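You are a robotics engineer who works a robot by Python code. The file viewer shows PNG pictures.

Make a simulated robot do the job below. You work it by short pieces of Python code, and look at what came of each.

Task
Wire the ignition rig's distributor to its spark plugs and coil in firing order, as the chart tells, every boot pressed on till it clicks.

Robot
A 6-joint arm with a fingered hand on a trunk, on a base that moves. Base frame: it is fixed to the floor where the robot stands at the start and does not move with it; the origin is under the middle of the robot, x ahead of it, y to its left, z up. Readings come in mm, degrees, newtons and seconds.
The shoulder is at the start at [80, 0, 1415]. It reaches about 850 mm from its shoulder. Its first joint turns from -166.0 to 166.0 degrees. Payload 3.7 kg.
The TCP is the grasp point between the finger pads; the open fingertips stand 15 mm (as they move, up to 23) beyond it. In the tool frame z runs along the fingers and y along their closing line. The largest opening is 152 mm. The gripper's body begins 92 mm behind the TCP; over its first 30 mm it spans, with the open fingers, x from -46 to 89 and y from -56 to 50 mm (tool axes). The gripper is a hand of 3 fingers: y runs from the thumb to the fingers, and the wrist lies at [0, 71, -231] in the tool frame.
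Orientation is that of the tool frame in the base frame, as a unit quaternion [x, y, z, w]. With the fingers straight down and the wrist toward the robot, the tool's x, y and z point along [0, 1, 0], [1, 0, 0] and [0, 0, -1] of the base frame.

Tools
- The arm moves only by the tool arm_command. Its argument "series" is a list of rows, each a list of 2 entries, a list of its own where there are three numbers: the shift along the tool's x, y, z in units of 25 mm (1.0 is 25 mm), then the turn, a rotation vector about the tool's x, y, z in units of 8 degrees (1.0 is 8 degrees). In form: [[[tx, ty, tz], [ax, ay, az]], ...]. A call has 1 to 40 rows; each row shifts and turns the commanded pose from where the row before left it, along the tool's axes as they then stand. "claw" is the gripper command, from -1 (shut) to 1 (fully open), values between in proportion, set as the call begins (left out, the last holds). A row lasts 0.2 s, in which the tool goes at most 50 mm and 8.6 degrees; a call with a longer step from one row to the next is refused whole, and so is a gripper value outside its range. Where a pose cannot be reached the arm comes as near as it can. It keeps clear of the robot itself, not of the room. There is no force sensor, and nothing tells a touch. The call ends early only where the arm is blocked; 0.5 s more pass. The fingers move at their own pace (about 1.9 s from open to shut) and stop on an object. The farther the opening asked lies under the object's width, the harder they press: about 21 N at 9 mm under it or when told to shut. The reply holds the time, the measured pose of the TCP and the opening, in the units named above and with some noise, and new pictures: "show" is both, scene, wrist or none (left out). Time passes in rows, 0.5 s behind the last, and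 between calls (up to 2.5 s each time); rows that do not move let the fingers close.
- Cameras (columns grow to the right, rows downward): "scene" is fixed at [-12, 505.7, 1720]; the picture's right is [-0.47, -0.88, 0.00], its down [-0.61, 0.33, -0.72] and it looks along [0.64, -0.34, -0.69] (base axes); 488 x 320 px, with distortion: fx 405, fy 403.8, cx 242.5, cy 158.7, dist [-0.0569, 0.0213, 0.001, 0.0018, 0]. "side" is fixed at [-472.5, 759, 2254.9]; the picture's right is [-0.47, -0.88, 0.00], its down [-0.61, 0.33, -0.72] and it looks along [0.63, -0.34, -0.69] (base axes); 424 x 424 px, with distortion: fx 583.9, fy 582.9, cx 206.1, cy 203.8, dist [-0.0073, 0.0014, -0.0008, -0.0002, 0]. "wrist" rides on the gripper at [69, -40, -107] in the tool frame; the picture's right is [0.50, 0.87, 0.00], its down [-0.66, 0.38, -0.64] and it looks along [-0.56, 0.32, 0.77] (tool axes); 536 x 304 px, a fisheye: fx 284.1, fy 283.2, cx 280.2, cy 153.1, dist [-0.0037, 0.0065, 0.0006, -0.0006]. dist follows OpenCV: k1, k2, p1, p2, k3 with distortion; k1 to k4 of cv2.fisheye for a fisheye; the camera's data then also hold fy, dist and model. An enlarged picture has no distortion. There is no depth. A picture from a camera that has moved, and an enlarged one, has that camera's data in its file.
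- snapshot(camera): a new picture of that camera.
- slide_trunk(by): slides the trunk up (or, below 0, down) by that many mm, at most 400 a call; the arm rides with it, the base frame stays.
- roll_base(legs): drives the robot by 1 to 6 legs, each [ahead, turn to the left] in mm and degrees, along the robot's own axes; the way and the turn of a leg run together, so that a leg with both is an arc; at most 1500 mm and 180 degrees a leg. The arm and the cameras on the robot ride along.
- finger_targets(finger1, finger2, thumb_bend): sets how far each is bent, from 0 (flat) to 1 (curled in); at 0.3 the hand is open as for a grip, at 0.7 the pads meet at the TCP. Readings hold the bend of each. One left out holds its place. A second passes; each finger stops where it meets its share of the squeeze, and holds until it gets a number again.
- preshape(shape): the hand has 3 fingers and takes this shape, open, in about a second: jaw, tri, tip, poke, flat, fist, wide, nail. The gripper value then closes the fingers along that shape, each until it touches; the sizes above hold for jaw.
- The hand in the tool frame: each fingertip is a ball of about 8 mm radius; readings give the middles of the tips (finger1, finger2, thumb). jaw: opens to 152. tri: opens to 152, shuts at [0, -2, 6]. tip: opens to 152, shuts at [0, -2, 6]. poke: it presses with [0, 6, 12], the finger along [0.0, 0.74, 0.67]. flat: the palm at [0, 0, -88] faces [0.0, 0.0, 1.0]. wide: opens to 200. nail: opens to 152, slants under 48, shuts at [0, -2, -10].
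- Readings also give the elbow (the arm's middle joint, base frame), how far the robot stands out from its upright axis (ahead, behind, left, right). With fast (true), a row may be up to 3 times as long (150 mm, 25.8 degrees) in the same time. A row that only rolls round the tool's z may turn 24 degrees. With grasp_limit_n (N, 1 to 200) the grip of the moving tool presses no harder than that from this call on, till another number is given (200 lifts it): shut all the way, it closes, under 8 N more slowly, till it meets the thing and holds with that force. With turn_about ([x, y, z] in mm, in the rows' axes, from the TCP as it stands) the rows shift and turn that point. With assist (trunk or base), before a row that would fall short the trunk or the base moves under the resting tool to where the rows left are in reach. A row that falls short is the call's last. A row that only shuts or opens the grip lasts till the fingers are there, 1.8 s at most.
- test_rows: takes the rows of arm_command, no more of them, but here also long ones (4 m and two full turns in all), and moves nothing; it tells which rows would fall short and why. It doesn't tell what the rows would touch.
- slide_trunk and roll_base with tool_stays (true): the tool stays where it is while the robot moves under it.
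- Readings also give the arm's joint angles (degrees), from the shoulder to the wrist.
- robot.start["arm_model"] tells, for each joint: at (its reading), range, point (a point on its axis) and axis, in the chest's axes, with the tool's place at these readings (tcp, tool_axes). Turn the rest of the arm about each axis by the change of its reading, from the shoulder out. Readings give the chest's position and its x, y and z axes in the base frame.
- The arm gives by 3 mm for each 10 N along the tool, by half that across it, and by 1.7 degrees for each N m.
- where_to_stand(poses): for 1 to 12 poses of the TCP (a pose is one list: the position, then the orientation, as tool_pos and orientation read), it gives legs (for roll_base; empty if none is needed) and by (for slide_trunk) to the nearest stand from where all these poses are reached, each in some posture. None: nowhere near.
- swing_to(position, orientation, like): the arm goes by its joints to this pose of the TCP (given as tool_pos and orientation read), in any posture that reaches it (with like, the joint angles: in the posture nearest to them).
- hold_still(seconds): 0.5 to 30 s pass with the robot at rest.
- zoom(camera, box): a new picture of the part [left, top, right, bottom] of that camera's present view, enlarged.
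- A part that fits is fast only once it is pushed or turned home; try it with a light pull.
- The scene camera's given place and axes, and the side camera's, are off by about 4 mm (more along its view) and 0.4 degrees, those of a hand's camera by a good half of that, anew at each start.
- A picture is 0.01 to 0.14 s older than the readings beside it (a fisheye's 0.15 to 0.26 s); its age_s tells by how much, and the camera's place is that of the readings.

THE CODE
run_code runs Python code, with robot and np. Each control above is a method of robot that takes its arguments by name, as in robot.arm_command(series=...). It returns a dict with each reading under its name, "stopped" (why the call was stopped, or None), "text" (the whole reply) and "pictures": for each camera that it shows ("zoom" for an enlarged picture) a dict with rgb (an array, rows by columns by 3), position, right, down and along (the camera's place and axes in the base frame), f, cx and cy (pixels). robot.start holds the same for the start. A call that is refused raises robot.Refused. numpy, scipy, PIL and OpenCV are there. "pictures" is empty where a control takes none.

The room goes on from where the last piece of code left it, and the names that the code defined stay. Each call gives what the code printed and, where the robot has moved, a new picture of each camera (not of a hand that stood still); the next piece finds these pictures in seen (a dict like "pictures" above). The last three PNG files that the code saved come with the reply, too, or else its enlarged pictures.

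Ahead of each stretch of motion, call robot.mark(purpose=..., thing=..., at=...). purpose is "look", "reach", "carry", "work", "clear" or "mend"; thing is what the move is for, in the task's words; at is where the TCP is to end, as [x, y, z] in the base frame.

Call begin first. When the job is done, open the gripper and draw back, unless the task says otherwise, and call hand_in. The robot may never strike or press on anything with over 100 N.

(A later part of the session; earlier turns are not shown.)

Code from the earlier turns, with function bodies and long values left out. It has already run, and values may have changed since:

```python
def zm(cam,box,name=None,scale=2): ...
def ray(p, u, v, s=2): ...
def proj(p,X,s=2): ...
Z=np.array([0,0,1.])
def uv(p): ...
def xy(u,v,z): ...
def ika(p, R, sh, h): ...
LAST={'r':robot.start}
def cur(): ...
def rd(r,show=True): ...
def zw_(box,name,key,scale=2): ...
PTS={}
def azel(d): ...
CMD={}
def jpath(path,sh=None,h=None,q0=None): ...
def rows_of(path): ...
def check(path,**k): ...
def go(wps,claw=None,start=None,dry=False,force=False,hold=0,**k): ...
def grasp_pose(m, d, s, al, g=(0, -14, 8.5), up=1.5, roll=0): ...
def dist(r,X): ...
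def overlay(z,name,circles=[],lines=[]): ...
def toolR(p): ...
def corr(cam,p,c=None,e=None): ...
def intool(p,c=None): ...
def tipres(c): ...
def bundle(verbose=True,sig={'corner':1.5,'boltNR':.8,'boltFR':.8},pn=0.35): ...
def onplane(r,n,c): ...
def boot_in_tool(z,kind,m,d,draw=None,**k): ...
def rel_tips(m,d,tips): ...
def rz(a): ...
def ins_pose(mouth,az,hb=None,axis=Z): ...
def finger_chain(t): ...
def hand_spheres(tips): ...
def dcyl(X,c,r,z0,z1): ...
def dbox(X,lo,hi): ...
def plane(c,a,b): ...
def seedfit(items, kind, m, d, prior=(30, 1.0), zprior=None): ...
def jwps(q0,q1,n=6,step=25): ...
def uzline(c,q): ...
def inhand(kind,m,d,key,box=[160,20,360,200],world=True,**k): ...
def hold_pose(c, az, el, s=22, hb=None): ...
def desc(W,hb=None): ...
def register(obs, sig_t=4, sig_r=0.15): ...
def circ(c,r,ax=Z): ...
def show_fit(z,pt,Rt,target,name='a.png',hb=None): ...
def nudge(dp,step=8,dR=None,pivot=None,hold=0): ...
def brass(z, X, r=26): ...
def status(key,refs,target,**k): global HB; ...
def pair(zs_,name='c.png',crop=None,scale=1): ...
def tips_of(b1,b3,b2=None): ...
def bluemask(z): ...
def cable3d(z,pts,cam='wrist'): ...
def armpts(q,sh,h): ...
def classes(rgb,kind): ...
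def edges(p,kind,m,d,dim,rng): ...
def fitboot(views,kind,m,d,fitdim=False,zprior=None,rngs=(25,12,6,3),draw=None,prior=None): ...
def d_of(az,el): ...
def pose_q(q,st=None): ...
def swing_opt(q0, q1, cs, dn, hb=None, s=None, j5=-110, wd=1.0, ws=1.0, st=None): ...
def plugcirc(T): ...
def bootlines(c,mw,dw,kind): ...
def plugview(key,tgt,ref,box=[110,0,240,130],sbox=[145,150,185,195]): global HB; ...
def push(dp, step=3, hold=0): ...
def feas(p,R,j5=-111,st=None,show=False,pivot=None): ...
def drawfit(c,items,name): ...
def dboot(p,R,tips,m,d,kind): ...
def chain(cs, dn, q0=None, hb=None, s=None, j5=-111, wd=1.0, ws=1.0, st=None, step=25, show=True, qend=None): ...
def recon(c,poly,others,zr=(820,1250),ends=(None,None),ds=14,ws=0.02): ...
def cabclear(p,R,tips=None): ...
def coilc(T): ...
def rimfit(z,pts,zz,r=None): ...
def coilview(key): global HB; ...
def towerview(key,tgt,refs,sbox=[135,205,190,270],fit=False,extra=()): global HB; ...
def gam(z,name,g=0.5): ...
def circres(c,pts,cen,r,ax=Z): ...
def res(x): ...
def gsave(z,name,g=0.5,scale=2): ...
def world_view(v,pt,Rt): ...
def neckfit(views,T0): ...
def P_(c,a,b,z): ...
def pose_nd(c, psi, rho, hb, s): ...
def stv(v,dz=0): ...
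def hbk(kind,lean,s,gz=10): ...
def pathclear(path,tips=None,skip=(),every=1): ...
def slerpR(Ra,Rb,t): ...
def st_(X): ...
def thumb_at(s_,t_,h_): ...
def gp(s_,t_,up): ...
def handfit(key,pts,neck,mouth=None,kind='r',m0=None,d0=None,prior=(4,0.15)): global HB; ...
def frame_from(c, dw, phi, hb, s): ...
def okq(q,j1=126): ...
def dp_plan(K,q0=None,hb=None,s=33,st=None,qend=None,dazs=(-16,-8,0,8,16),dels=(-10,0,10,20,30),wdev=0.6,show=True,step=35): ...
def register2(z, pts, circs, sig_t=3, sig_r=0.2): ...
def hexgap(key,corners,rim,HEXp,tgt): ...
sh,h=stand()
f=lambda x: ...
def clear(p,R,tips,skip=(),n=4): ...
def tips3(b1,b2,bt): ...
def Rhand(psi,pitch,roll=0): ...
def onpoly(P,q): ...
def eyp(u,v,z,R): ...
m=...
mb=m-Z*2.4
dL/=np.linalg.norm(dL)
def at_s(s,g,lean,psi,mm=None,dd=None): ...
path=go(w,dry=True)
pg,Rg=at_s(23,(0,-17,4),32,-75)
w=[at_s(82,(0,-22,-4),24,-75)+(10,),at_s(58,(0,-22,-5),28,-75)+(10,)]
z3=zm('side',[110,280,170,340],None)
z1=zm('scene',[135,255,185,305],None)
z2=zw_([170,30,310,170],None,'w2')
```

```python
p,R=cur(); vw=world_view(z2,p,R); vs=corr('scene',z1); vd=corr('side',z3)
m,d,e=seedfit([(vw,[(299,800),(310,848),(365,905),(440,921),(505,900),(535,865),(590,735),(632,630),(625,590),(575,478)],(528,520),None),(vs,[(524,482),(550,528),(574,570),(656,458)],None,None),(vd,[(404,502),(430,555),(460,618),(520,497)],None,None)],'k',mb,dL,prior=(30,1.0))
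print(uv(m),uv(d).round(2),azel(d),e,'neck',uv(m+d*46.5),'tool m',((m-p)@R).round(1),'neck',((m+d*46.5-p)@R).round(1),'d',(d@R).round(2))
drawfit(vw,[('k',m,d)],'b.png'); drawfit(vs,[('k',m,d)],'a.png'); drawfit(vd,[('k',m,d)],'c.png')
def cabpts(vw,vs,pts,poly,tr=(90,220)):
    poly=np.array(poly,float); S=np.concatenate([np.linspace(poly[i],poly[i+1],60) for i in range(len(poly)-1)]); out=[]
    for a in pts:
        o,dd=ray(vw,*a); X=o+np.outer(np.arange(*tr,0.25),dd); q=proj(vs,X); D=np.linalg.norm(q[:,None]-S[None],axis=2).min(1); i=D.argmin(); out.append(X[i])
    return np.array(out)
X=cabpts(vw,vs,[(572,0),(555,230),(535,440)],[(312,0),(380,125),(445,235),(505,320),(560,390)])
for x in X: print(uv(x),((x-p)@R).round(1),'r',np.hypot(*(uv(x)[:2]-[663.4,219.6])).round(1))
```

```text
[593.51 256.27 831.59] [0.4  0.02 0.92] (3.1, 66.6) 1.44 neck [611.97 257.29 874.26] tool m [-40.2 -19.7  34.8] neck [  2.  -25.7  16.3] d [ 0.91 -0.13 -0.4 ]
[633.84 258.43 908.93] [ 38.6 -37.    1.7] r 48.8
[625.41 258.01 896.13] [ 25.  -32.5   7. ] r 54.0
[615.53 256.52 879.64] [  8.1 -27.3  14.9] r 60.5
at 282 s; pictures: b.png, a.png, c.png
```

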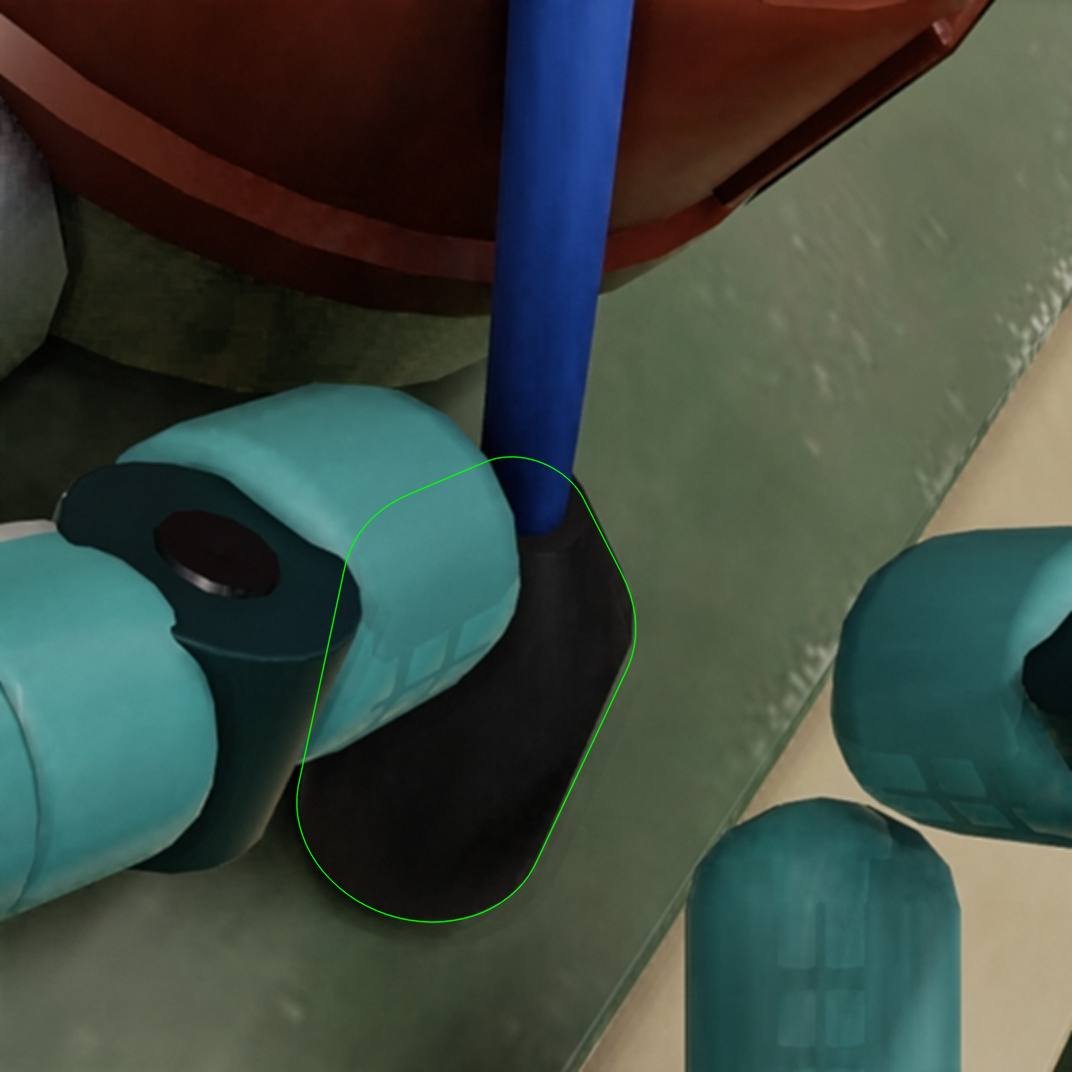

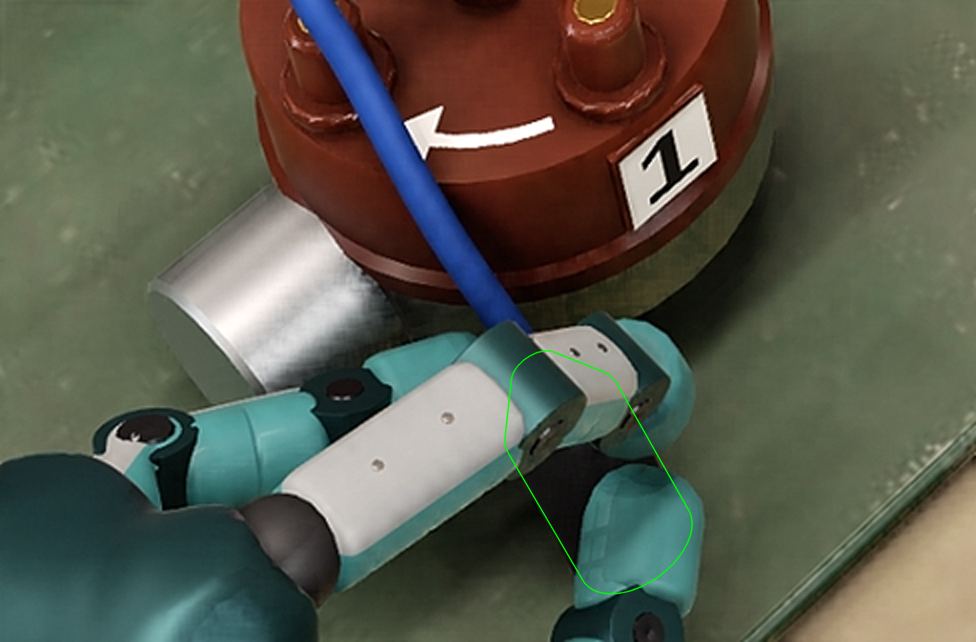

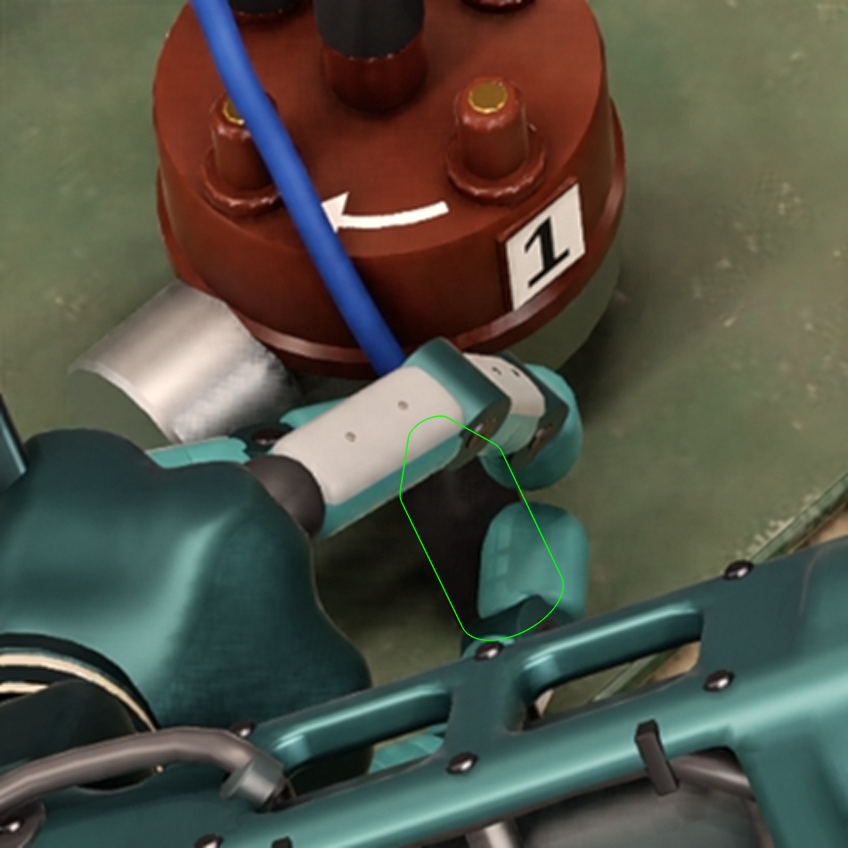

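```python
mb=m-Z*1.5; dL=d.copy()
tp=tips3(0.69,0.68,0.545)
for lean in (22,26,30):
  for psi in (-30,-40,-50,-60):
    pg,Rg=at_s(23,(0,-17.5,6),lean,psi); q=ika(pg,Rg,sh,h)
    p0,R0=at_s(46,(0,-20,6),lean,psi); q0=ika(p0,R0,sh,h)
    f_=lambda q:[np.round(a).astype(int).tolist() for a in q if a[4]<0 ][:1]
    print(lean,psi,'neck',f_(q0),'grasp',f_(q),clear(pg,Rg,tp,n=3),'thumb',uv(pg+Rg@np.array(tp[2])).round(),'pitch',azel(Rg[:,2]))
```

```text
22 -30 neck [[65, -28, 102, -26, -28, 141]] grasp [[62, -27, 97, -34, -25, 151]] {'cap': 11.0, 'board': 13.4, 'T1': 13.9} thumb [613. 274. 846.] pitch (-41.5, -40.1)
22 -40 neck [[53, -23, 98, -46, -44, 168]] grasp [[50, -22, 93, -51, -42, 176]] {'board': 12.3, 'cap': 14.9, 'T1': 18.1} thumb [615. 272. 845.] pitch (-52.9, -37.0)
22 -50 neck [[47, -16, 92, -52, -57, 179]] grasp [[45, -15, 86, -55, -56, -175]] {'board': 11.4, 'cap': 12.1, 'vac': 16.7} thumb [618. 269. 844.] pitch (-63.3, -33.5)
22 -60 neck [[45, -10, 85, -55, -67, -175]] grasp [[43, -9, 78, -57, -65, -169]] {'cap': 8.8, 'vac': 10.5, 'board': 10.7} thumb [619. 266. 844.] pitch (-72.9, -29.9)
26 -30 neck [[69, -27, 105, -14, -32, 131]] grasp [[66, -27, 99, -20, -28, 138]] {'cap': 10.3, 'T1': 13.1, 'board': 13.4} thumb [613. 274. 846.] pitch (-43.2, -43.9)
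26 -40 neck [[56, -22, 101, -38, -44, 161]] grasp [[54, -22, 96, -42, -42, 168]] {'board': 12.3, 'cap': 14.2, 'T1': 17.3} thumb [615. 272. 845.] pitch (-54.8, -40.7)
26 -50 neck [[50, -16, 95, -46, -57, 174]] grasp [[48, -16, 90, -49, -55, -180]] {'board': 11.4, 'cap': 12.1, 'vac': 15.4} thumb [618. 269. 844.] pitch (-65.3, -37.2)
26 -60 neck [[47, -10, 88, -50, -67, -178]] grasp [[46, -9, 82, -52, -65, -173]] {'cap': 8.8, 'vac': 8.9, 'board': 10.7} thumb [619. 266. 844.] pitch (-74.9, -33.6)
30 -30 neck [[72, -26, 107, -6, -36, 124]] grasp [[70, -26, 102, -9, -32, 128]] {'cap': 9.1, 'T1': 11.1, 'board': 13.4} thumb [613. 274. 846.] pitch (-45.1, -47.7)
30 -40 neck [[60, -22, 103, -30, -46, 155]] grasp [[58, -22, 98, -34, -42, 161]] {'board': 12.3, 'cap': 13.6, 'T1': 16.3} thumb [615. 272. 845.] pitch (-56.9, -44.4)
30 -50 neck [[53, -16, 98, -40, -57, 170]] grasp [[52, -16, 93, -43, -54, 175]] {'board': 11.4, 'cap': 12.1, 'vac': 14.1} thumb [618. 269. 844.] pitch (-67.4, -40.8)
30 -60 neck [[50, -10, 91, -46, -66, 179]] grasp [[49, -10, 85, -48, -64, -176]] {'vac': 7.2, 'cap': 8.8, 'board': 10.7} thumb [619. 266. 844.] pitch (-77.0, -37.1)
at 282 s; pictures: none, as the robot has not moved
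```

```python
for psi in (-50,-60,-68):
  for tilt in (0.4,0.25,0.1):
    dd=xy(tilt,0.02,np.sqrt(1-tilt**2))-xy(0,0,0); c=mb+dL*23; mm=c-dd*23
    pg,Rg=at_s(23,(0,-17.5,6),28,psi,mm,dd); p0,R0=pg+dL*23,Rg
    f_=lambda q:[np.round(a).astype(int).tolist() for a in q if a[4]<0 ][:1]
    print(psi,tilt,'neck',f_(ika(p0,R0,sh,h)),'grasp',f_(ika(pg,Rg,sh,h)),clear(pg,Rg,tp,n=3),'thumb',uv(pg+Rg@np.array(tp[2])).round())
pg,Rg=at_s(23,(0,-17.5,6),26,-50)
for v in (250,200,150,100):
    for dz in (0,-60,-120): print(v,dz,f_(ika(pg,Rg,*stv(v,dz))))
```

```text
-50 0.4 neck [[52, -16, 96, -43, -57, 172]] grasp [[50, -16, 91, -46, -54, 177]] {'board': 11.4, 'cap': 12.1, 'vac': 14.7} thumb [618. 269. 844.]
-50 0.25 neck [[47, -19, 93, -57, -52, -172]] grasp [[44, -18, 87, -61, -51, -165]] {'board': 12.0, 'cap': 12.1, 'vac': 16.1} thumb [618. 270. 847.]
-50 0.1 neck [[41, -19, 87, -73, -53, -154]] grasp [[38, -18, 81, -76, -54, -147]] {'board': 5.3, 'table': 11.0, 'cap': 12.1} thumb [618. 270. 849.]
-60 0.4 neck [[49, -10, 89, -48, -66, -180]] grasp [[47, -10, 84, -50, -64, -175]] {'vac': 8.0, 'cap': 8.8, 'board': 10.7} thumb [619. 266. 844.]
-60 0.25 neck [[44, -12, 87, -59, -63, -166]] grasp [[42, -12, 81, -61, -62, -161]] {'cap': 8.6, 'vac': 10.4, 'board': 11.8} thumb [620. 267. 846.]
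-60 0.1 neck [[40, -13, 81, -71, -63, -152]] grasp [[37, -12, 75, -72, -64, -146]] {'board': 5.0, 'cap': 8.5, 'table': 10.8} thumb [620. 267. 849.]
-68 0.4 neck [[48, -5, 82, -51, -72, -174]] grasp [[47, -4, 77, -52, -70, -169]] {'vac': 2.5, 'cap': 6.3, 'board': 10.3} thumb [620. 264. 843.]
-68 0.25 neck [[44, -7, 80, -60, -70, -163]] grasp [[42, -6, 75, -61, -69, -157]] {'vac': 4.2, 'cap': 6.0, 'board': 11.2} thumb [621. 264. 846.]
-68 0.1 neck [[40, -8, 76, -69, -70, -150]] grasp [[38, -7, 70, -70, -70, -144]] {'board': 4.6, 'cap': 5.8, 'vac': 6.6} thumb [622. 264. 849.]
250 0 [[46, -20, 105, -45, -64, 173]]
250 -60 [[46, -21, 119, -41, -73, 163]]
250 -120 [[46, -20, 131, -40, -84, 154]]
200 0 [[36, -14, 101, -46, -72, 178]]
200 -60 [[36, -15, 114, -44, -81, 169]]
200 -120 [[36, -13, 126, -43, -91, 160]]
150 0 [[30, -7, 94, -47, -77, -178]]
150 -60 [[30, -8, 108, -46, -86, 173]]
150 -120 [[30, -6, 120, -46, -95, 163]]
100 0 [[25, 1, 86, -48, -80, -174]]
100 -60 [[25, 0, 100, -47, -89, 176]]
100 -120 [[25, 2, 111, -47, -98, 167]]
at 282 s; pictures: none, as the robot has not moved
```

```python
tilt=0.27; dd=xy(tilt,0.02,np.sqrt(1-tilt**2))-xy(0,0,0); c=mb+dL*23; mm=c-dd*23
pg,Rg=at_s(23,(0,-17.8,5.5),28,-60,mm,dd)
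p,R=cur(); th=np.array(tp[2])
Rm=slerpR(R,Rg,0.6); pm=xy(620,270,866)-Rm@th
w=[(pm,Rm,8),(pg,Rg,8)]
path=go(w,dry=True); print(pathclear(path,tp))
for p_,R_ in path: print(uv(p_),'thumb',uv(p_+R_@th),[dboot(p_,R_,[t],mb,dL,'k') for t in tp],clear(p_,R_,tp,n=2))
```

```text
rows 4 nan 0 min [  41.  -12.   74.  -60.  -79. -163.] max [  43.   -2.   82.  -59.  -62. -160.] end [  43.  -12.   82.  -59.  -62. -163.] maxstep 6.0
[('cab_d', (4, 0)), ('cap', (8.3, 4)), ('vac', (9.8, 0)), ('board', (12.5, 4)), ('table', (18.2, 4)), ('T3', (24.1, 0)), ('T1', (26.3, 4))]
[585.68 266.05 886.9 ] thumb [621.83 270.28 873.88] [18.1, 15.0, 1.4] {'vac': 9.8, 'cap': 10.1}
[585.32 261.62 880.43] thumb [620.63 270.45 867.43] [12.9, 12.0, -1.3] {'vac': 10.9, 'cap': 11.0}
[585.36 258.08 873.44] thumb [620.07 269.15 860.54] [9.0, 9.1, -2.5] {'vac': 10.3, 'cap': 10.4}
[585.7  255.19 866.06] thumb [619.97 267.65 853.26] [6.4, 6.1, -1.3] {'cap': 9.3, 'vac': 9.8}
[586.1  252.44 858.61] thumb [619.9  266.26 845.92] [4.8, 3.5, 0.5] {'cap': 8.3, 'vac': 10.0}
at 282 s; pictures: scene, wrist, side
```

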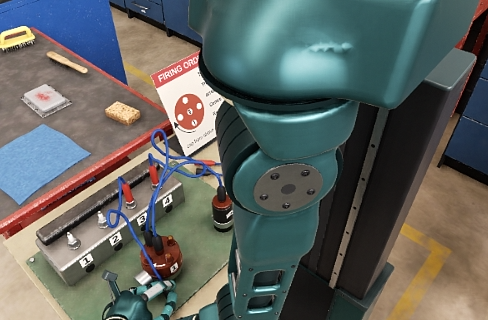

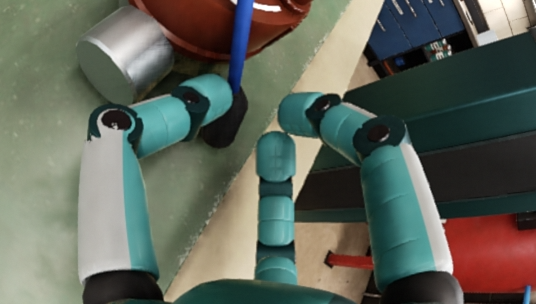

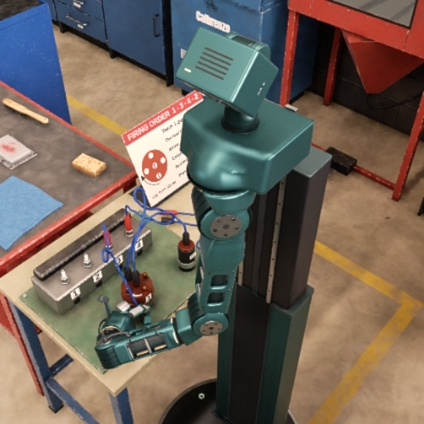

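```python
pg,Rg=at_s(23,(0,-16.8,5.5),28,-60,mm,dd)
Rm=slerpR(R,Rg,0.7); pm=xy(624,270.5,860)-Rm@th
w=[(pm,Rm,7),(pg,Rg,7)]
path=go(w,dry=True)
for p_,R_ in path: print(uv(p_),'thumb',uv(p_+R_@th),[dboot(p_,R_,[t],mb,dL,'k') for t in tp],clear(p_,R_,tp,n=2))
robot.mark(purpose='reach',thing="lead 3's black boot",at=pg.round().tolist())
r=rd(robot.finger_targets(thumb_bend=0.545))
z2=zw_([170,30,310,170],None,'w2'); gam(z2,'b.png',0.6)
```

```text
rows 5 nan 0 min [  41.  -12.   74.  -60.  -79. -163.] max [  43.   -2.   82.  -59.  -62. -160.] end [  43.  -12.   82.  -59.  -62. -163.] maxstep 4.0
[585.68 266.05 886.9 ] thumb [621.83 270.28 873.88] [18.1, 15.0, 1.4] {'vac': 9.8, 'cap': 10.1}
[587.13 263.4  881.26] thumb [622.84 270.4  868.22] [12.5, 10.9, 0.3] {'vac': 8.0, 'cap': 9.5}
[588.26 260.76 875.6 ] thumb [623.36 270.48 862.63] [7.6, 7.3, 0.5] {'vac': 7.1, 'cap': 9.3}
[588.5  258.14 869.89] thumb [623.06 269.74 857.02] [4.6, 4.7, 1.0] {'vac': 6.9, 'cap': 8.9}
[587.86 255.53 864.13] thumb [622.05 268.24 851.35] [3.8, 3.3, 1.3] {'vac': 7.7, 'cap': 8.4}
[586.94 252.93 858.36] thumb [620.74 266.74 845.67] [3.9, 2.5, 1.5] {'cap': 8.1, 'vac': 9.3}
t 282.5 stop None pos [462.6, 447.4, 887.2] uv [585.88 266.3  887.2 ] q [41.0, -1.8, 0.0, 74.4, -59.9, -79.5, -159.9] bend [0.69, 0.68, 0.54] tips [[9.3, 5.7, 6.4], [-11.5, 6.2, 5.9], [0.5, -39.5, 6.1]] w 29.8 chest [256.6, 269.6, 1465.9] base [256.8, 271.7, 111.7]
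at 283 s; pictures: scene, wrist, side, b.png
```

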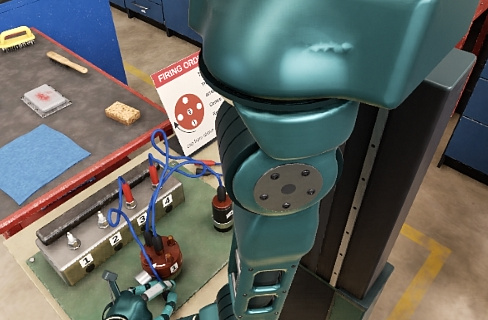

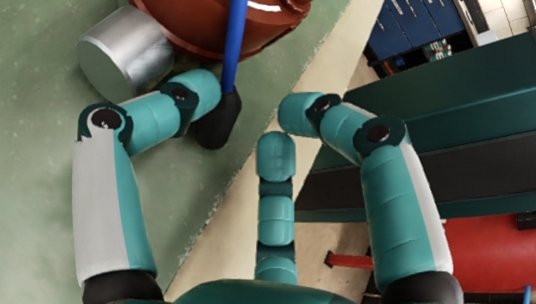

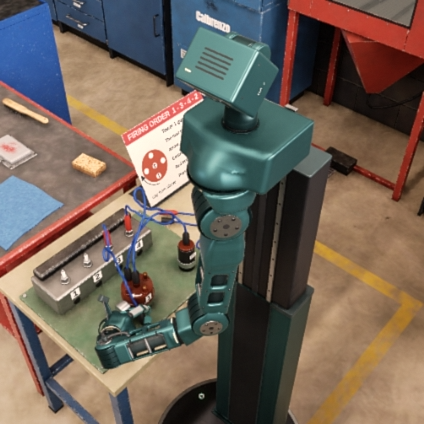

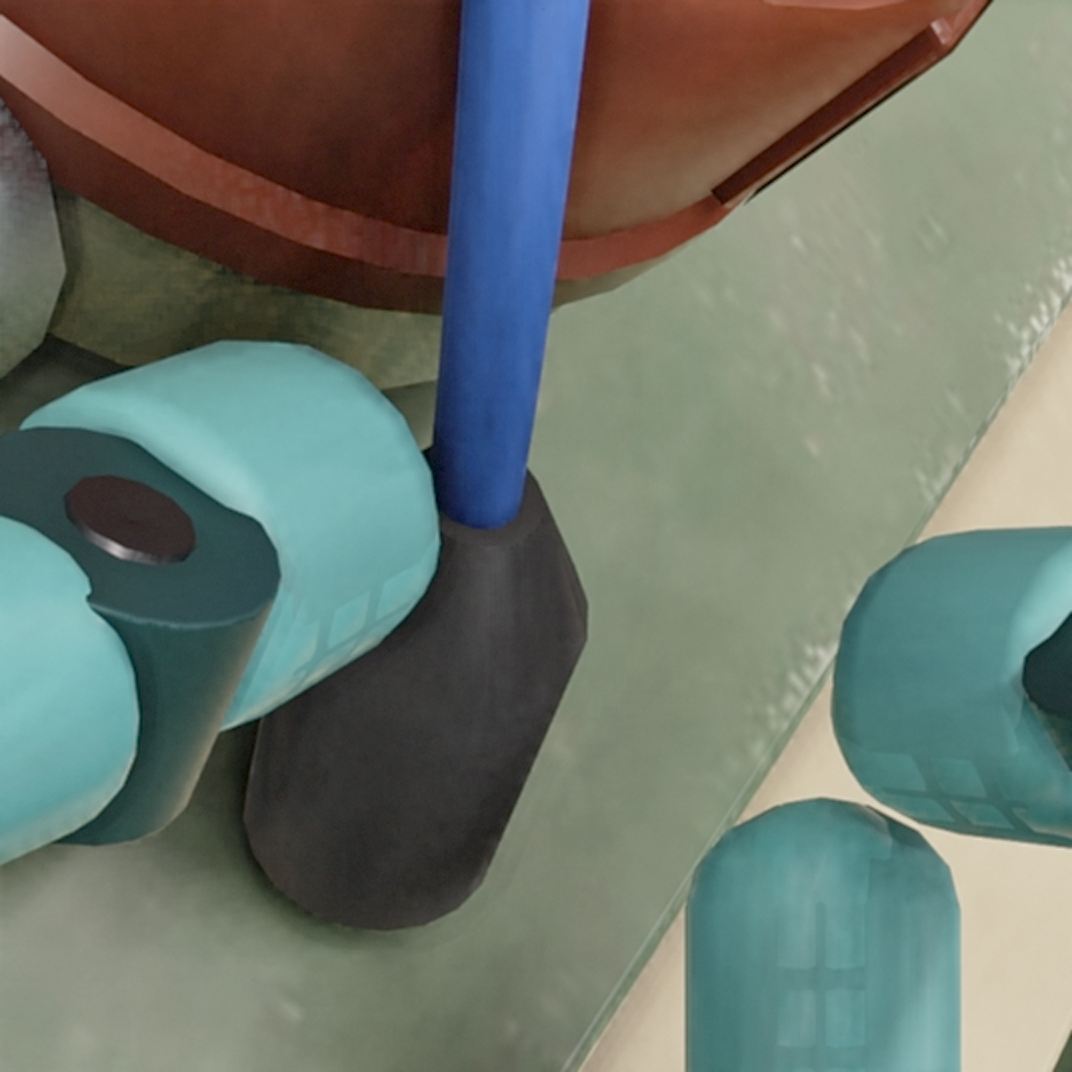

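```python
p,R=cur(); vw=world_view(z2,p,R)
z1=zm('scene',[135,255,185,305],None); vs=corr('scene',z1)
m2,d2,e=seedfit([(vw,[(245,815),(255,858),(310,912),(385,932),(445,915),(485,875),(540,750),(587,635),(585,598),(528,470),(261,720)],(481,503),None)],'k',m,d,prior=(3,0.1),zprior=(m[2]+d[2]*23.25,0.3,1e3))
print(uv(m2),uv(d2).round(2),azel(d2),e,'neck',uv(m2+d2*46.5),'tool neck',((m2+d2*46.5-p)@R).round(1))
drawfit(vs,[('k',m2,d2)],'a.png')
mb=m2-Z*1.5; dL=d2.copy(); tp=LAST['r']['fingertips']; th=np.array(tp[2])
for psi in (-54,-58,-62):
    c=mb+dL*23; mm=c-dd*23; pg,Rg=at_s(23,(0,-19,6),28,psi,mm,dd)
    print(psi,f_(ika(pg,Rg,sh,h)),f_(ika(pg+Z*14,Rg,sh,h)),clear(pg,Rg,tp,n=3),'thumb',uv(pg+Rg@th),[dboot(pg,Rg,[t],mb,dL,'k') for t in tp])
```

```text
[596.67 260.6  831.36] [ 0.4  -0.02  0.92] (-3.5, 66.6) 0.85 neck [615.07 259.47 874.05] tool neck [  1.9 -29.   15.1]
-54 [[44, -15, 85, -59, -56, -166]] [[44, -16, 90, -57, -58, -169]] {'cap': 10.8, 'vac': 11.5, 'board': 12.3} thumb [622.19 271.5  846.54] [5.9, 4.9, 0.6]
-58 [[43, -12, 83, -59, -60, -164]] [[43, -13, 87, -58, -62, -167]] {'vac': 8.8, 'cap': 9.4, 'board': 12.1} thumb [622.91 270.31 846.36] [5.9, 4.8, 0.6]
-62 [[43, -10, 80, -60, -64, -162]] [[43, -11, 84, -58, -66, -165]] {'vac': 6.3, 'cap': 8.1, 'board': 11.9} thumb [623.55 269.08 846.21] [6.0, 4.7, 0.6]
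at 283 s; pictures: a.png
```

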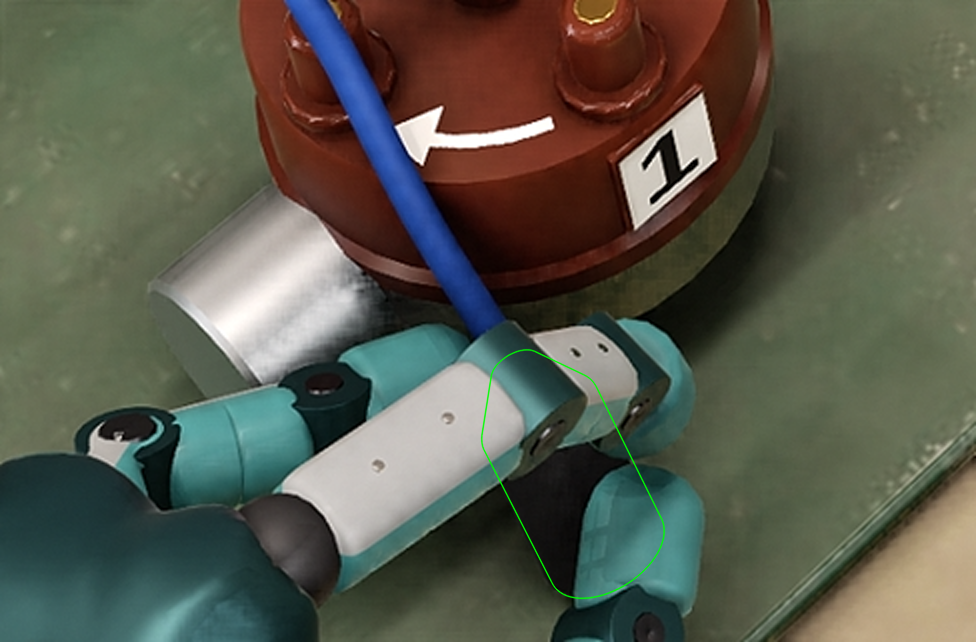

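```python
pg,Rg=at_s(23,(0,-19,4.5),28,-58,mm,dd)
Rm=slerpR(R,Rg,0.7); pm=xy(626.5,270.5,860)-Rm@th
w=[(pm,Rm,7),(pg,Rg,7)]
path=go(w,dry=True)
for p_,R_ in path: print(uv(p_),'thumb',uv(p_+R_@th),[dboot(p_,R_,[t],mb,dL,'k') for t in tp],clear(p_,R_,tp,n=2))
if go(w):
    z2=zw_([190,40,350,200],None,'w2'); gam(z2,'b.png',0.6)
    z1=zm('scene',[135,260,190,315],None); gam(z1,'a.png',0.7)
```

```text
rows 5 nan 0 min [  41.  -13.   74.  -60.  -79. -164.] max [  43.   -2.   83.  -59.  -60. -160.] end [  43.  -13.   83.  -59.  -60. -164.] maxstep 5.0
[585.88 266.3  887.2 ] thumb [623.41 270.6  874.15] [20.4, 17.3, -0.7] {'cap': 9.3, 'vac': 9.4}
[587.71 263.24 881.72] thumb [624.76 270.6  868.66] [15.0, 13.1, -1.9] {'vac': 7.3, 'cap': 8.5}
[589.28 260.3  876.16] thumb [625.65 270.66 863.21] [10.4, 9.4, -1.8] {'vac': 6.1, 'cap': 8.0}
[589.95 257.74 870.36] thumb [625.61 270.47 857.56] [7.4, 6.8, -0.8] {'vac': 5.9, 'cap': 7.9}
[589.53 255.64 864.28] thumb [624.72 269.73 851.59] [6.4, 5.4, 0.1] {'vac': 6.4, 'cap': 7.9}
[588.72 253.71 858.08] thumb [623.38 269.16 845.53] [6.1, 4.5, 0.7] {'cap': 8.2, 'vac': 8.3}
rows 5 nan 0 min [  41.  -13.   74.  -60.  -79. -164.] max [  43.   -2.   83.  -59.  -60. -160.] end [  43.  -13.   83.  -59.  -60. -164.] maxstep 5.0
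t 284.0 stop None pos [468.0, 435.0, 857.7] uv [586.8 252.8 857.7] q [42.8, -12.6, 0.0, 82.6, -59.5, -60.8, -162.9] bend [0.69, 0.68, 0.54] tips [[9.3, 5.7, 6.4], [-11.5, 6.2, 5.9], [0.5, -39.5, 6.1]] w 29.9 chest [256.5, 269.3, 1465.9] base [256.8, 271.7, 111.7]
   err uv [-1.91, -0.91, -0.38] rot(tool) [-0.09, 0.02, 0.23]
at 284 s; pictures: scene, wrist, side, b.png, a.png
```

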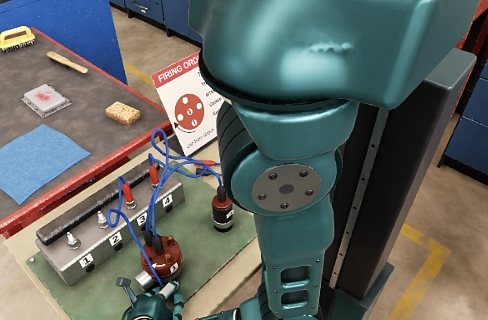

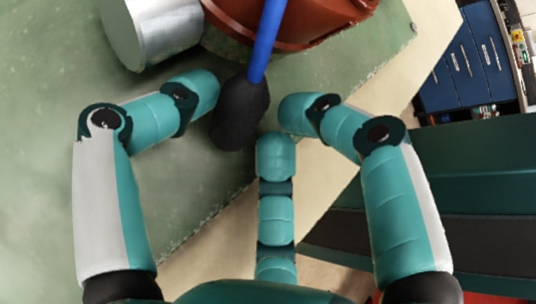

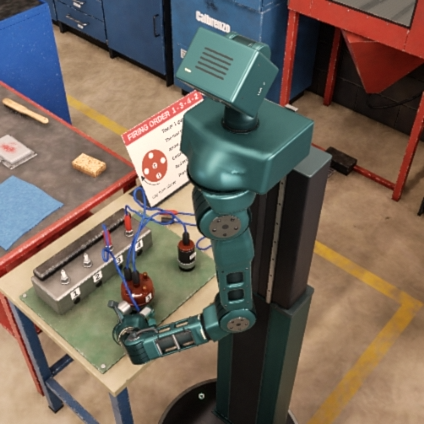

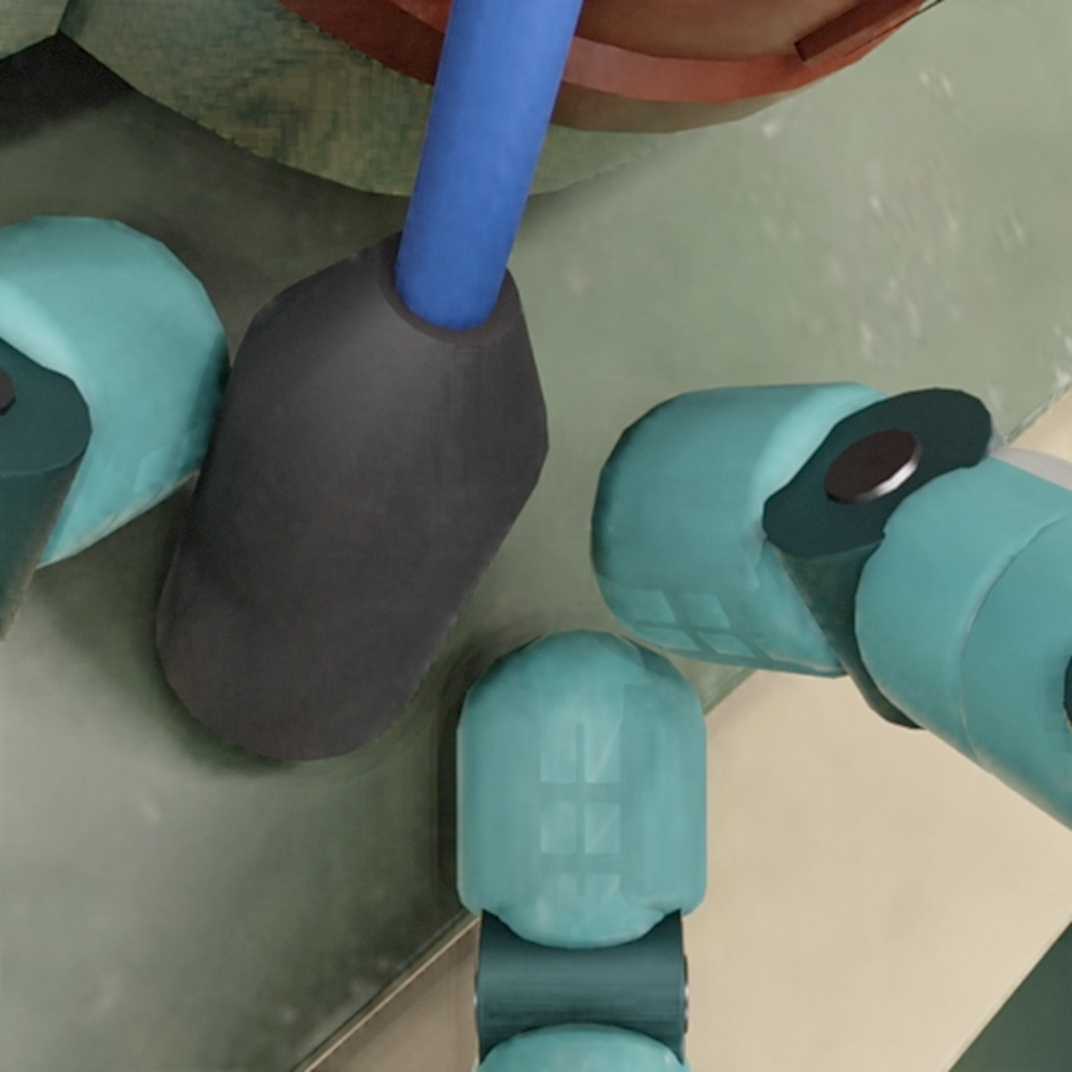

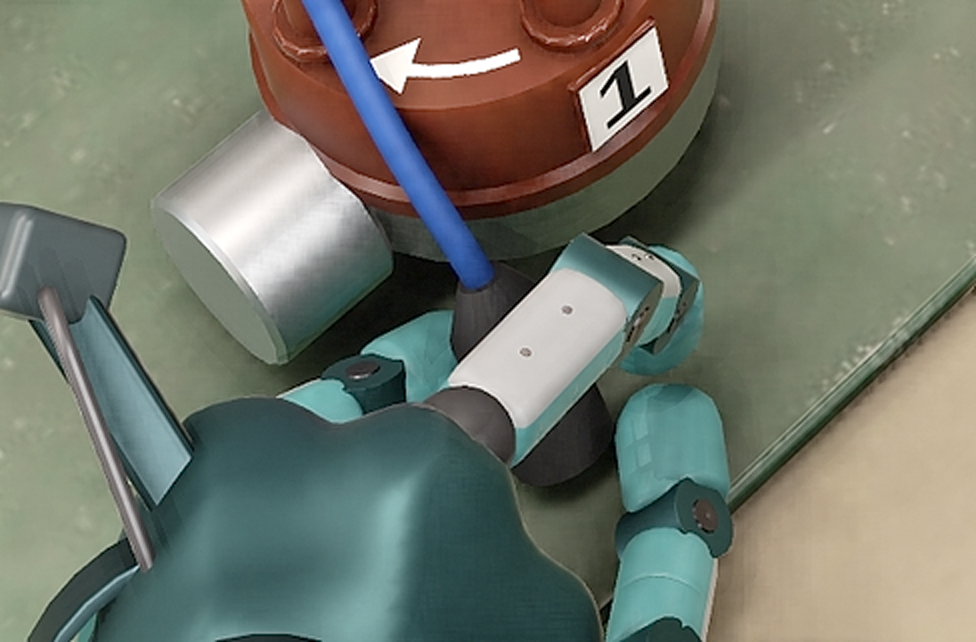

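```python
p,R=cur(); vw=world_view(z2,p,R); vs=corr('scene',z1)
m2,d2,e=seedfit([(vw,[(156,625),(170,685),(230,745),(310,760),(385,730),(460,615),(548,450),(545,410),(510,272),(398,236),(290,287),(250,330),(200,470)],(450,290),None),(vs,[(455,320),(520,478),(560,486),(605,450),(598,385),(530,280)],None,None)],'k',mb,dL,prior=(10,0.5))
print(uv(m2),uv(d2).round(2),e); mt=(m2-p)@R; dt=d2@R; print(mt.round(1),dt.round(3),rel_tips(mt,dt,LAST['r']['fingertips']),'axis at x=0',(mt-dt*mt[0]/dt[0]).round(1),'s',-mt[0]/dt[0])
drawfit(vw,[('k',m2,d2)],'b.png')
```

```text
[595.91 261.06 832.26] [ 0.4  -0.01  0.92] 1.13
[-19.1 -17.8  10.8] [ 0.92 -0.1  -0.38] [[25.3, 27.2, 6.7], [6.3, 24.9, -1.6], [22.1, 19.7, 3.1]] axis at x=0 [  0.  -20.    2.9] s 20.76076634754674
at 284 s; pictures: b.png
```

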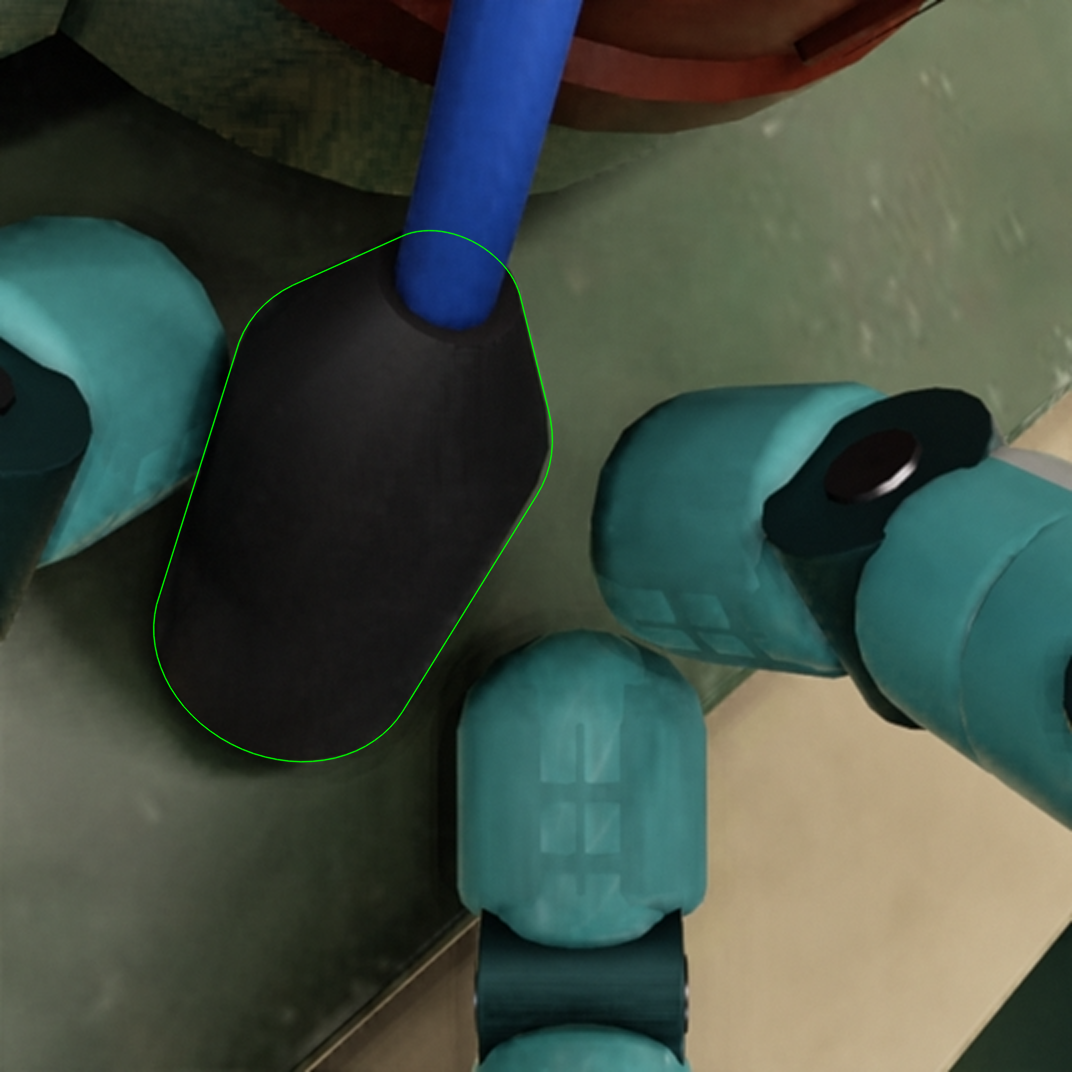

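```python
if push(CMD['R']@np.array([0.8,0,-3.0]),step=4):
    r=rd(robot.finger_targets(thumb_bend=0.74))
    z2=zw_([190,40,350,200],None,'w2'); gam(z2,'b.png',0.6)
```

```text
rows 1 nan 0 min [  43.  -13.   83.  -59.  -61. -164.] max [  43.  -13.   83.  -59.  -60. -164.] end [  43.  -13.   83.  -59.  -61. -164.] maxstep 1.0
t 284.6 stop None pos [466.3, 436.6, 858.9] uv [585.74 254.88 858.9 ] q [42.5, -12.6, 0.0, 83.1, -59.3, -61.4, -163.2] bend [0.69, 0.68, 0.54] tips [[9.3, 5.7, 6.4], [-11.5, 6.2, 5.9], [0.5, -39.5, 6.1]] w 29.9 chest [256.6, 269.5, 1465.9] base [256.8, 271.7, 111.7]
   err uv [-2.41, -0.83, -1.5] rot(tool) [-0.12, -0.08, 0.2]
t 285.9 stop None pos [466.5, 436.9, 858.9] uv [586.03 255.1  858.9 ] q [42.5, -12.5, 0.0, 83.0, -59.2, -61.3, -163.2] bend [0.68, 0.67, 0.66] tips [[9.6, 5.9, 6.5], [-11.7, 7.4, 7.2], [-0.6, -24.8, 11.2]] w 17.7 chest [256.7, 269.6, 1465.9] base [256.8, 271.7, 111.7]
at 286 s; pictures: scene, wrist, side, b.png
```

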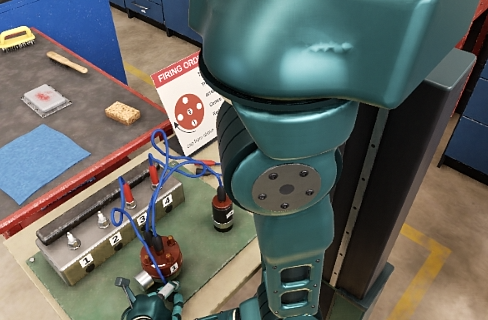

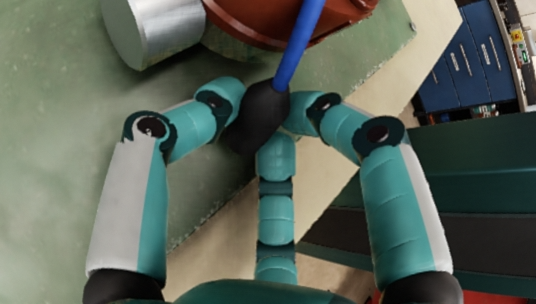

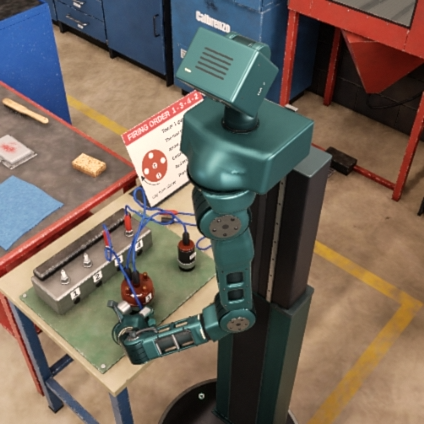

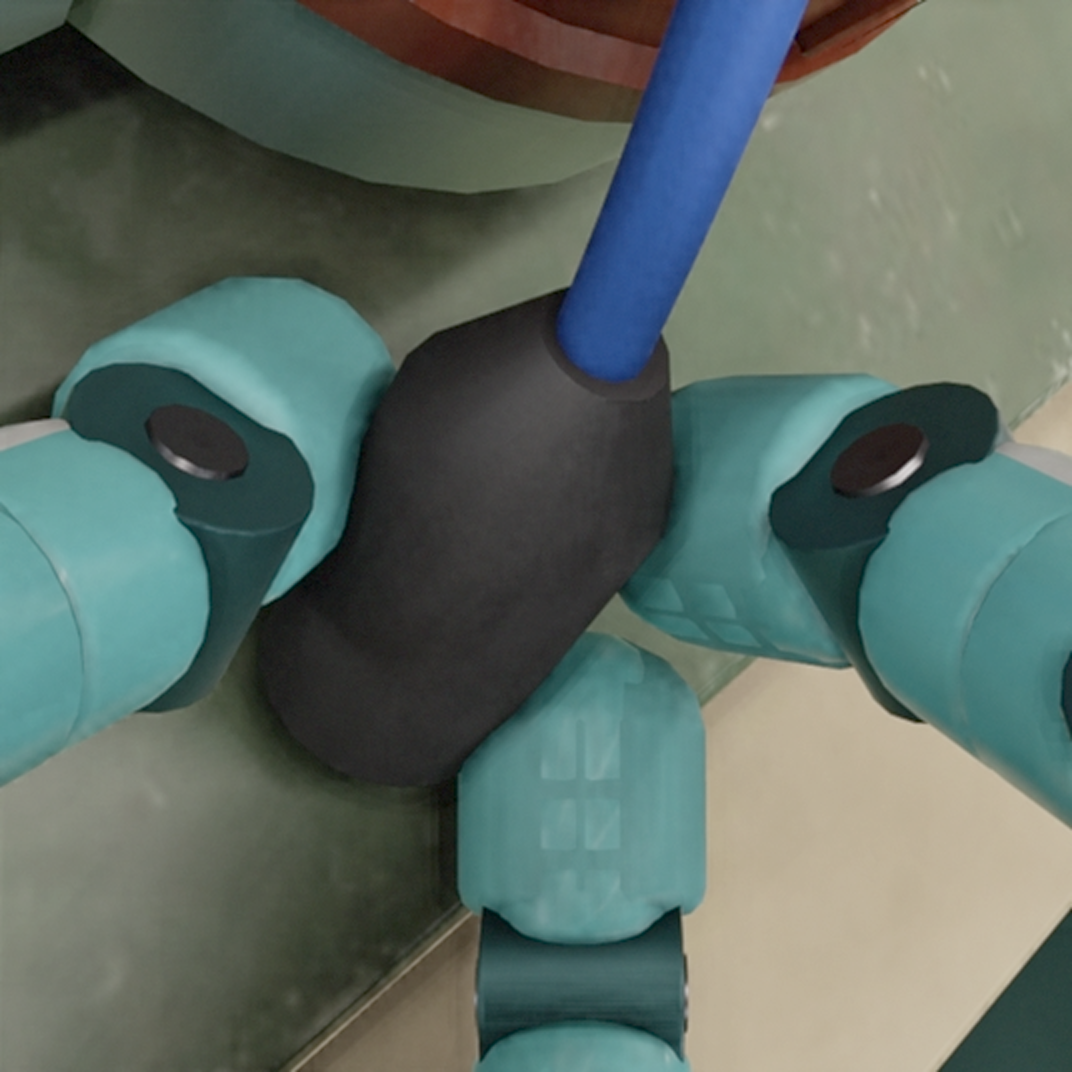

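```python
handfit('w2',[(258,650),(275,715),(330,768),(400,786),(455,778),(440,330),(410,355),(568,288),(665,340),(671,450),(660,540),(600,615),(520,710)],(612,346),kind='k',m0=np.array([-20,-12,14.]),d0=dt)
for psi in (-60,-70,-80):
    pi,Ri=ins_pose(PTS['T3']-Z*19,psi); ph,Rh=ins_pose(PTS['T3']+Z*13,psi)
    print(psi,f_(ika(ph,Rh,sh,h)),f_(ika(pi,Ri,sh,h)),clear(pi,Ri,LAST['r']['fingertips'],skip=('T3',)))
```

```text
m [-20.4  -8.7  13.7] d [0.942, -0.052, -0.333] lean 19.4 yaw -3.2 e 0.72 [[29.8, 16.5, 3.2], [9.5, 16.9, -3.2], [20.3, 15.7, 4.3]]
-60 [[45, -11, 90, -81, -64, -159]] [[45, -9, 81, -85, -63, -151]] {'cap': -3.2, 'TC': 7.5, 'T1': 16.0, 'T4': 23.4}
-70 [[46, -4, 83, -80, -73, -158]] [[46, -2, 74, -82, -72, -150]] {'cap': -2.2, 'TC': 10.4, 'T1': 19.0, 'T4': 20.8}
-80 [[47, 3, 75, -79, -81, -155]] [[47, 6, 65, -80, -80, -147]] {'cap': -1.0, 'TC': 13.2, 'T4': 18.5, 'T1': 20.8}
at 286 s; pictures: a.png
```

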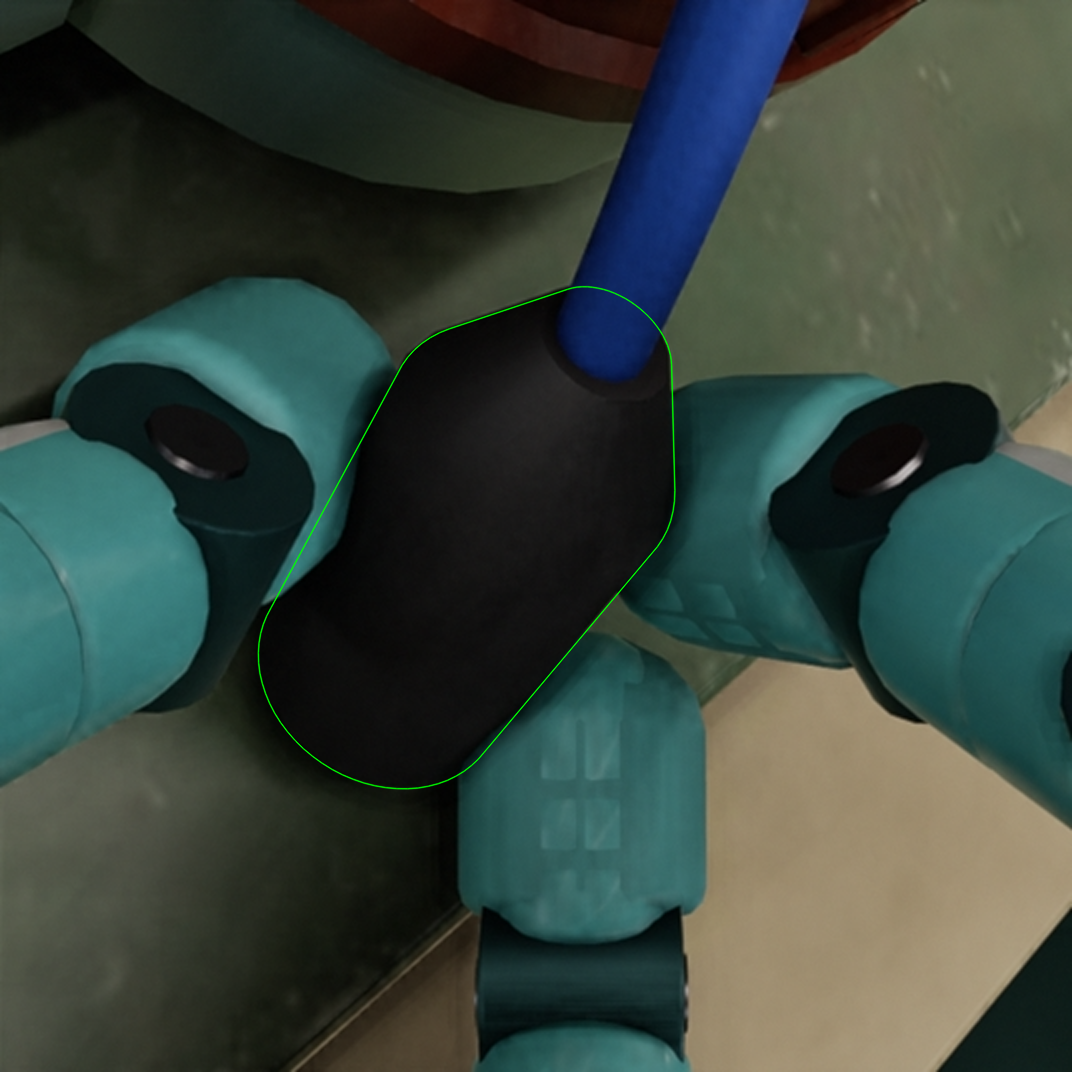

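```python
tp=LAST['r']['fingertips']
for psi in (-85,-92,-100,-108,-115):
    pi,Ri=ins_pose(PTS['T3']-Z*19,psi); ph,Rh=ins_pose(PTS['T3']+Z*13,psi)
    X,r_=hand_spheres(tp); q=uv(pi+X@Ri.T); rr=np.hypot(q[:,0]-663.4,q[:,1]-219.6)
    print(psi,f_(ika(ph,Rh,sh,h)),f_(ika(pi,Ri,sh,h)),f_(ika(pi-Z*10,Ri,sh,h)),clear(pi,Ri,tp,skip=('T3',),n=5),'f2 tip',q[18].round(),rr[18].round(),q[21].round(),rr[21].round())
```

```text
-85 [[48, 7, 71, -78, -85, -153]] [[48, 10, 59, -79, -83, -145]] [[48, 11, 55, -79, -82, -142]] {'cap': -0.7, 'TC': 14.6, 'T4': 17.4, 'T1': 21.7, 'vac': 30.9} f2 tip [647. 256. 924.] 41.0 [640. 269. 919.] 54.0
-92 [[50, 12, 63, -77, -89, -150]] [[50, 16, 50, -77, -87, -141]] [[50, 17, 45, -77, -86, -138]] {'cap': -0.1, 'TC': 13.5, 'T4': 16.1, 'T1': 23.1, 'vac': 29.7} f2 tip [647. 259. 924.] 42.0 [642. 272. 919.] 56.0
-100 [[53, 19, 54, -75, -94, -146]] [[53, 24, 37, -75, -91, -135]] [[53, 27, 28, -75, -89, -129]] {'cap': 0.7, 'TC': 11.3, 'T4': 14.9, 'T1': 24.9, 'vac': 27.5} f2 tip [648. 261. 924.] 44.0 [645. 274. 919.] 58.0
-108 [[55, 26, 41, -73, -97, -140]] [] [] {'cap': 1.0, 'TC': 9.1, 'T4': 13.2, 'vac': 25.9, 'T1': 26.9} f2 tip [649. 263. 924.] 46.0 [648. 277. 919.] 59.0
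-115 [[58, 37, 20, -69, -98, -128]] [] [] {'cap': 1.4, 'TC': 7.2, 'T4': 11.9, 'vac': 24.9, 'T1': 28.8} f2 tip [650. 265. 924.] 47.0 [651. 278. 919.] 60.0
at 286 s; pictures: none, as the robot has not moved
```

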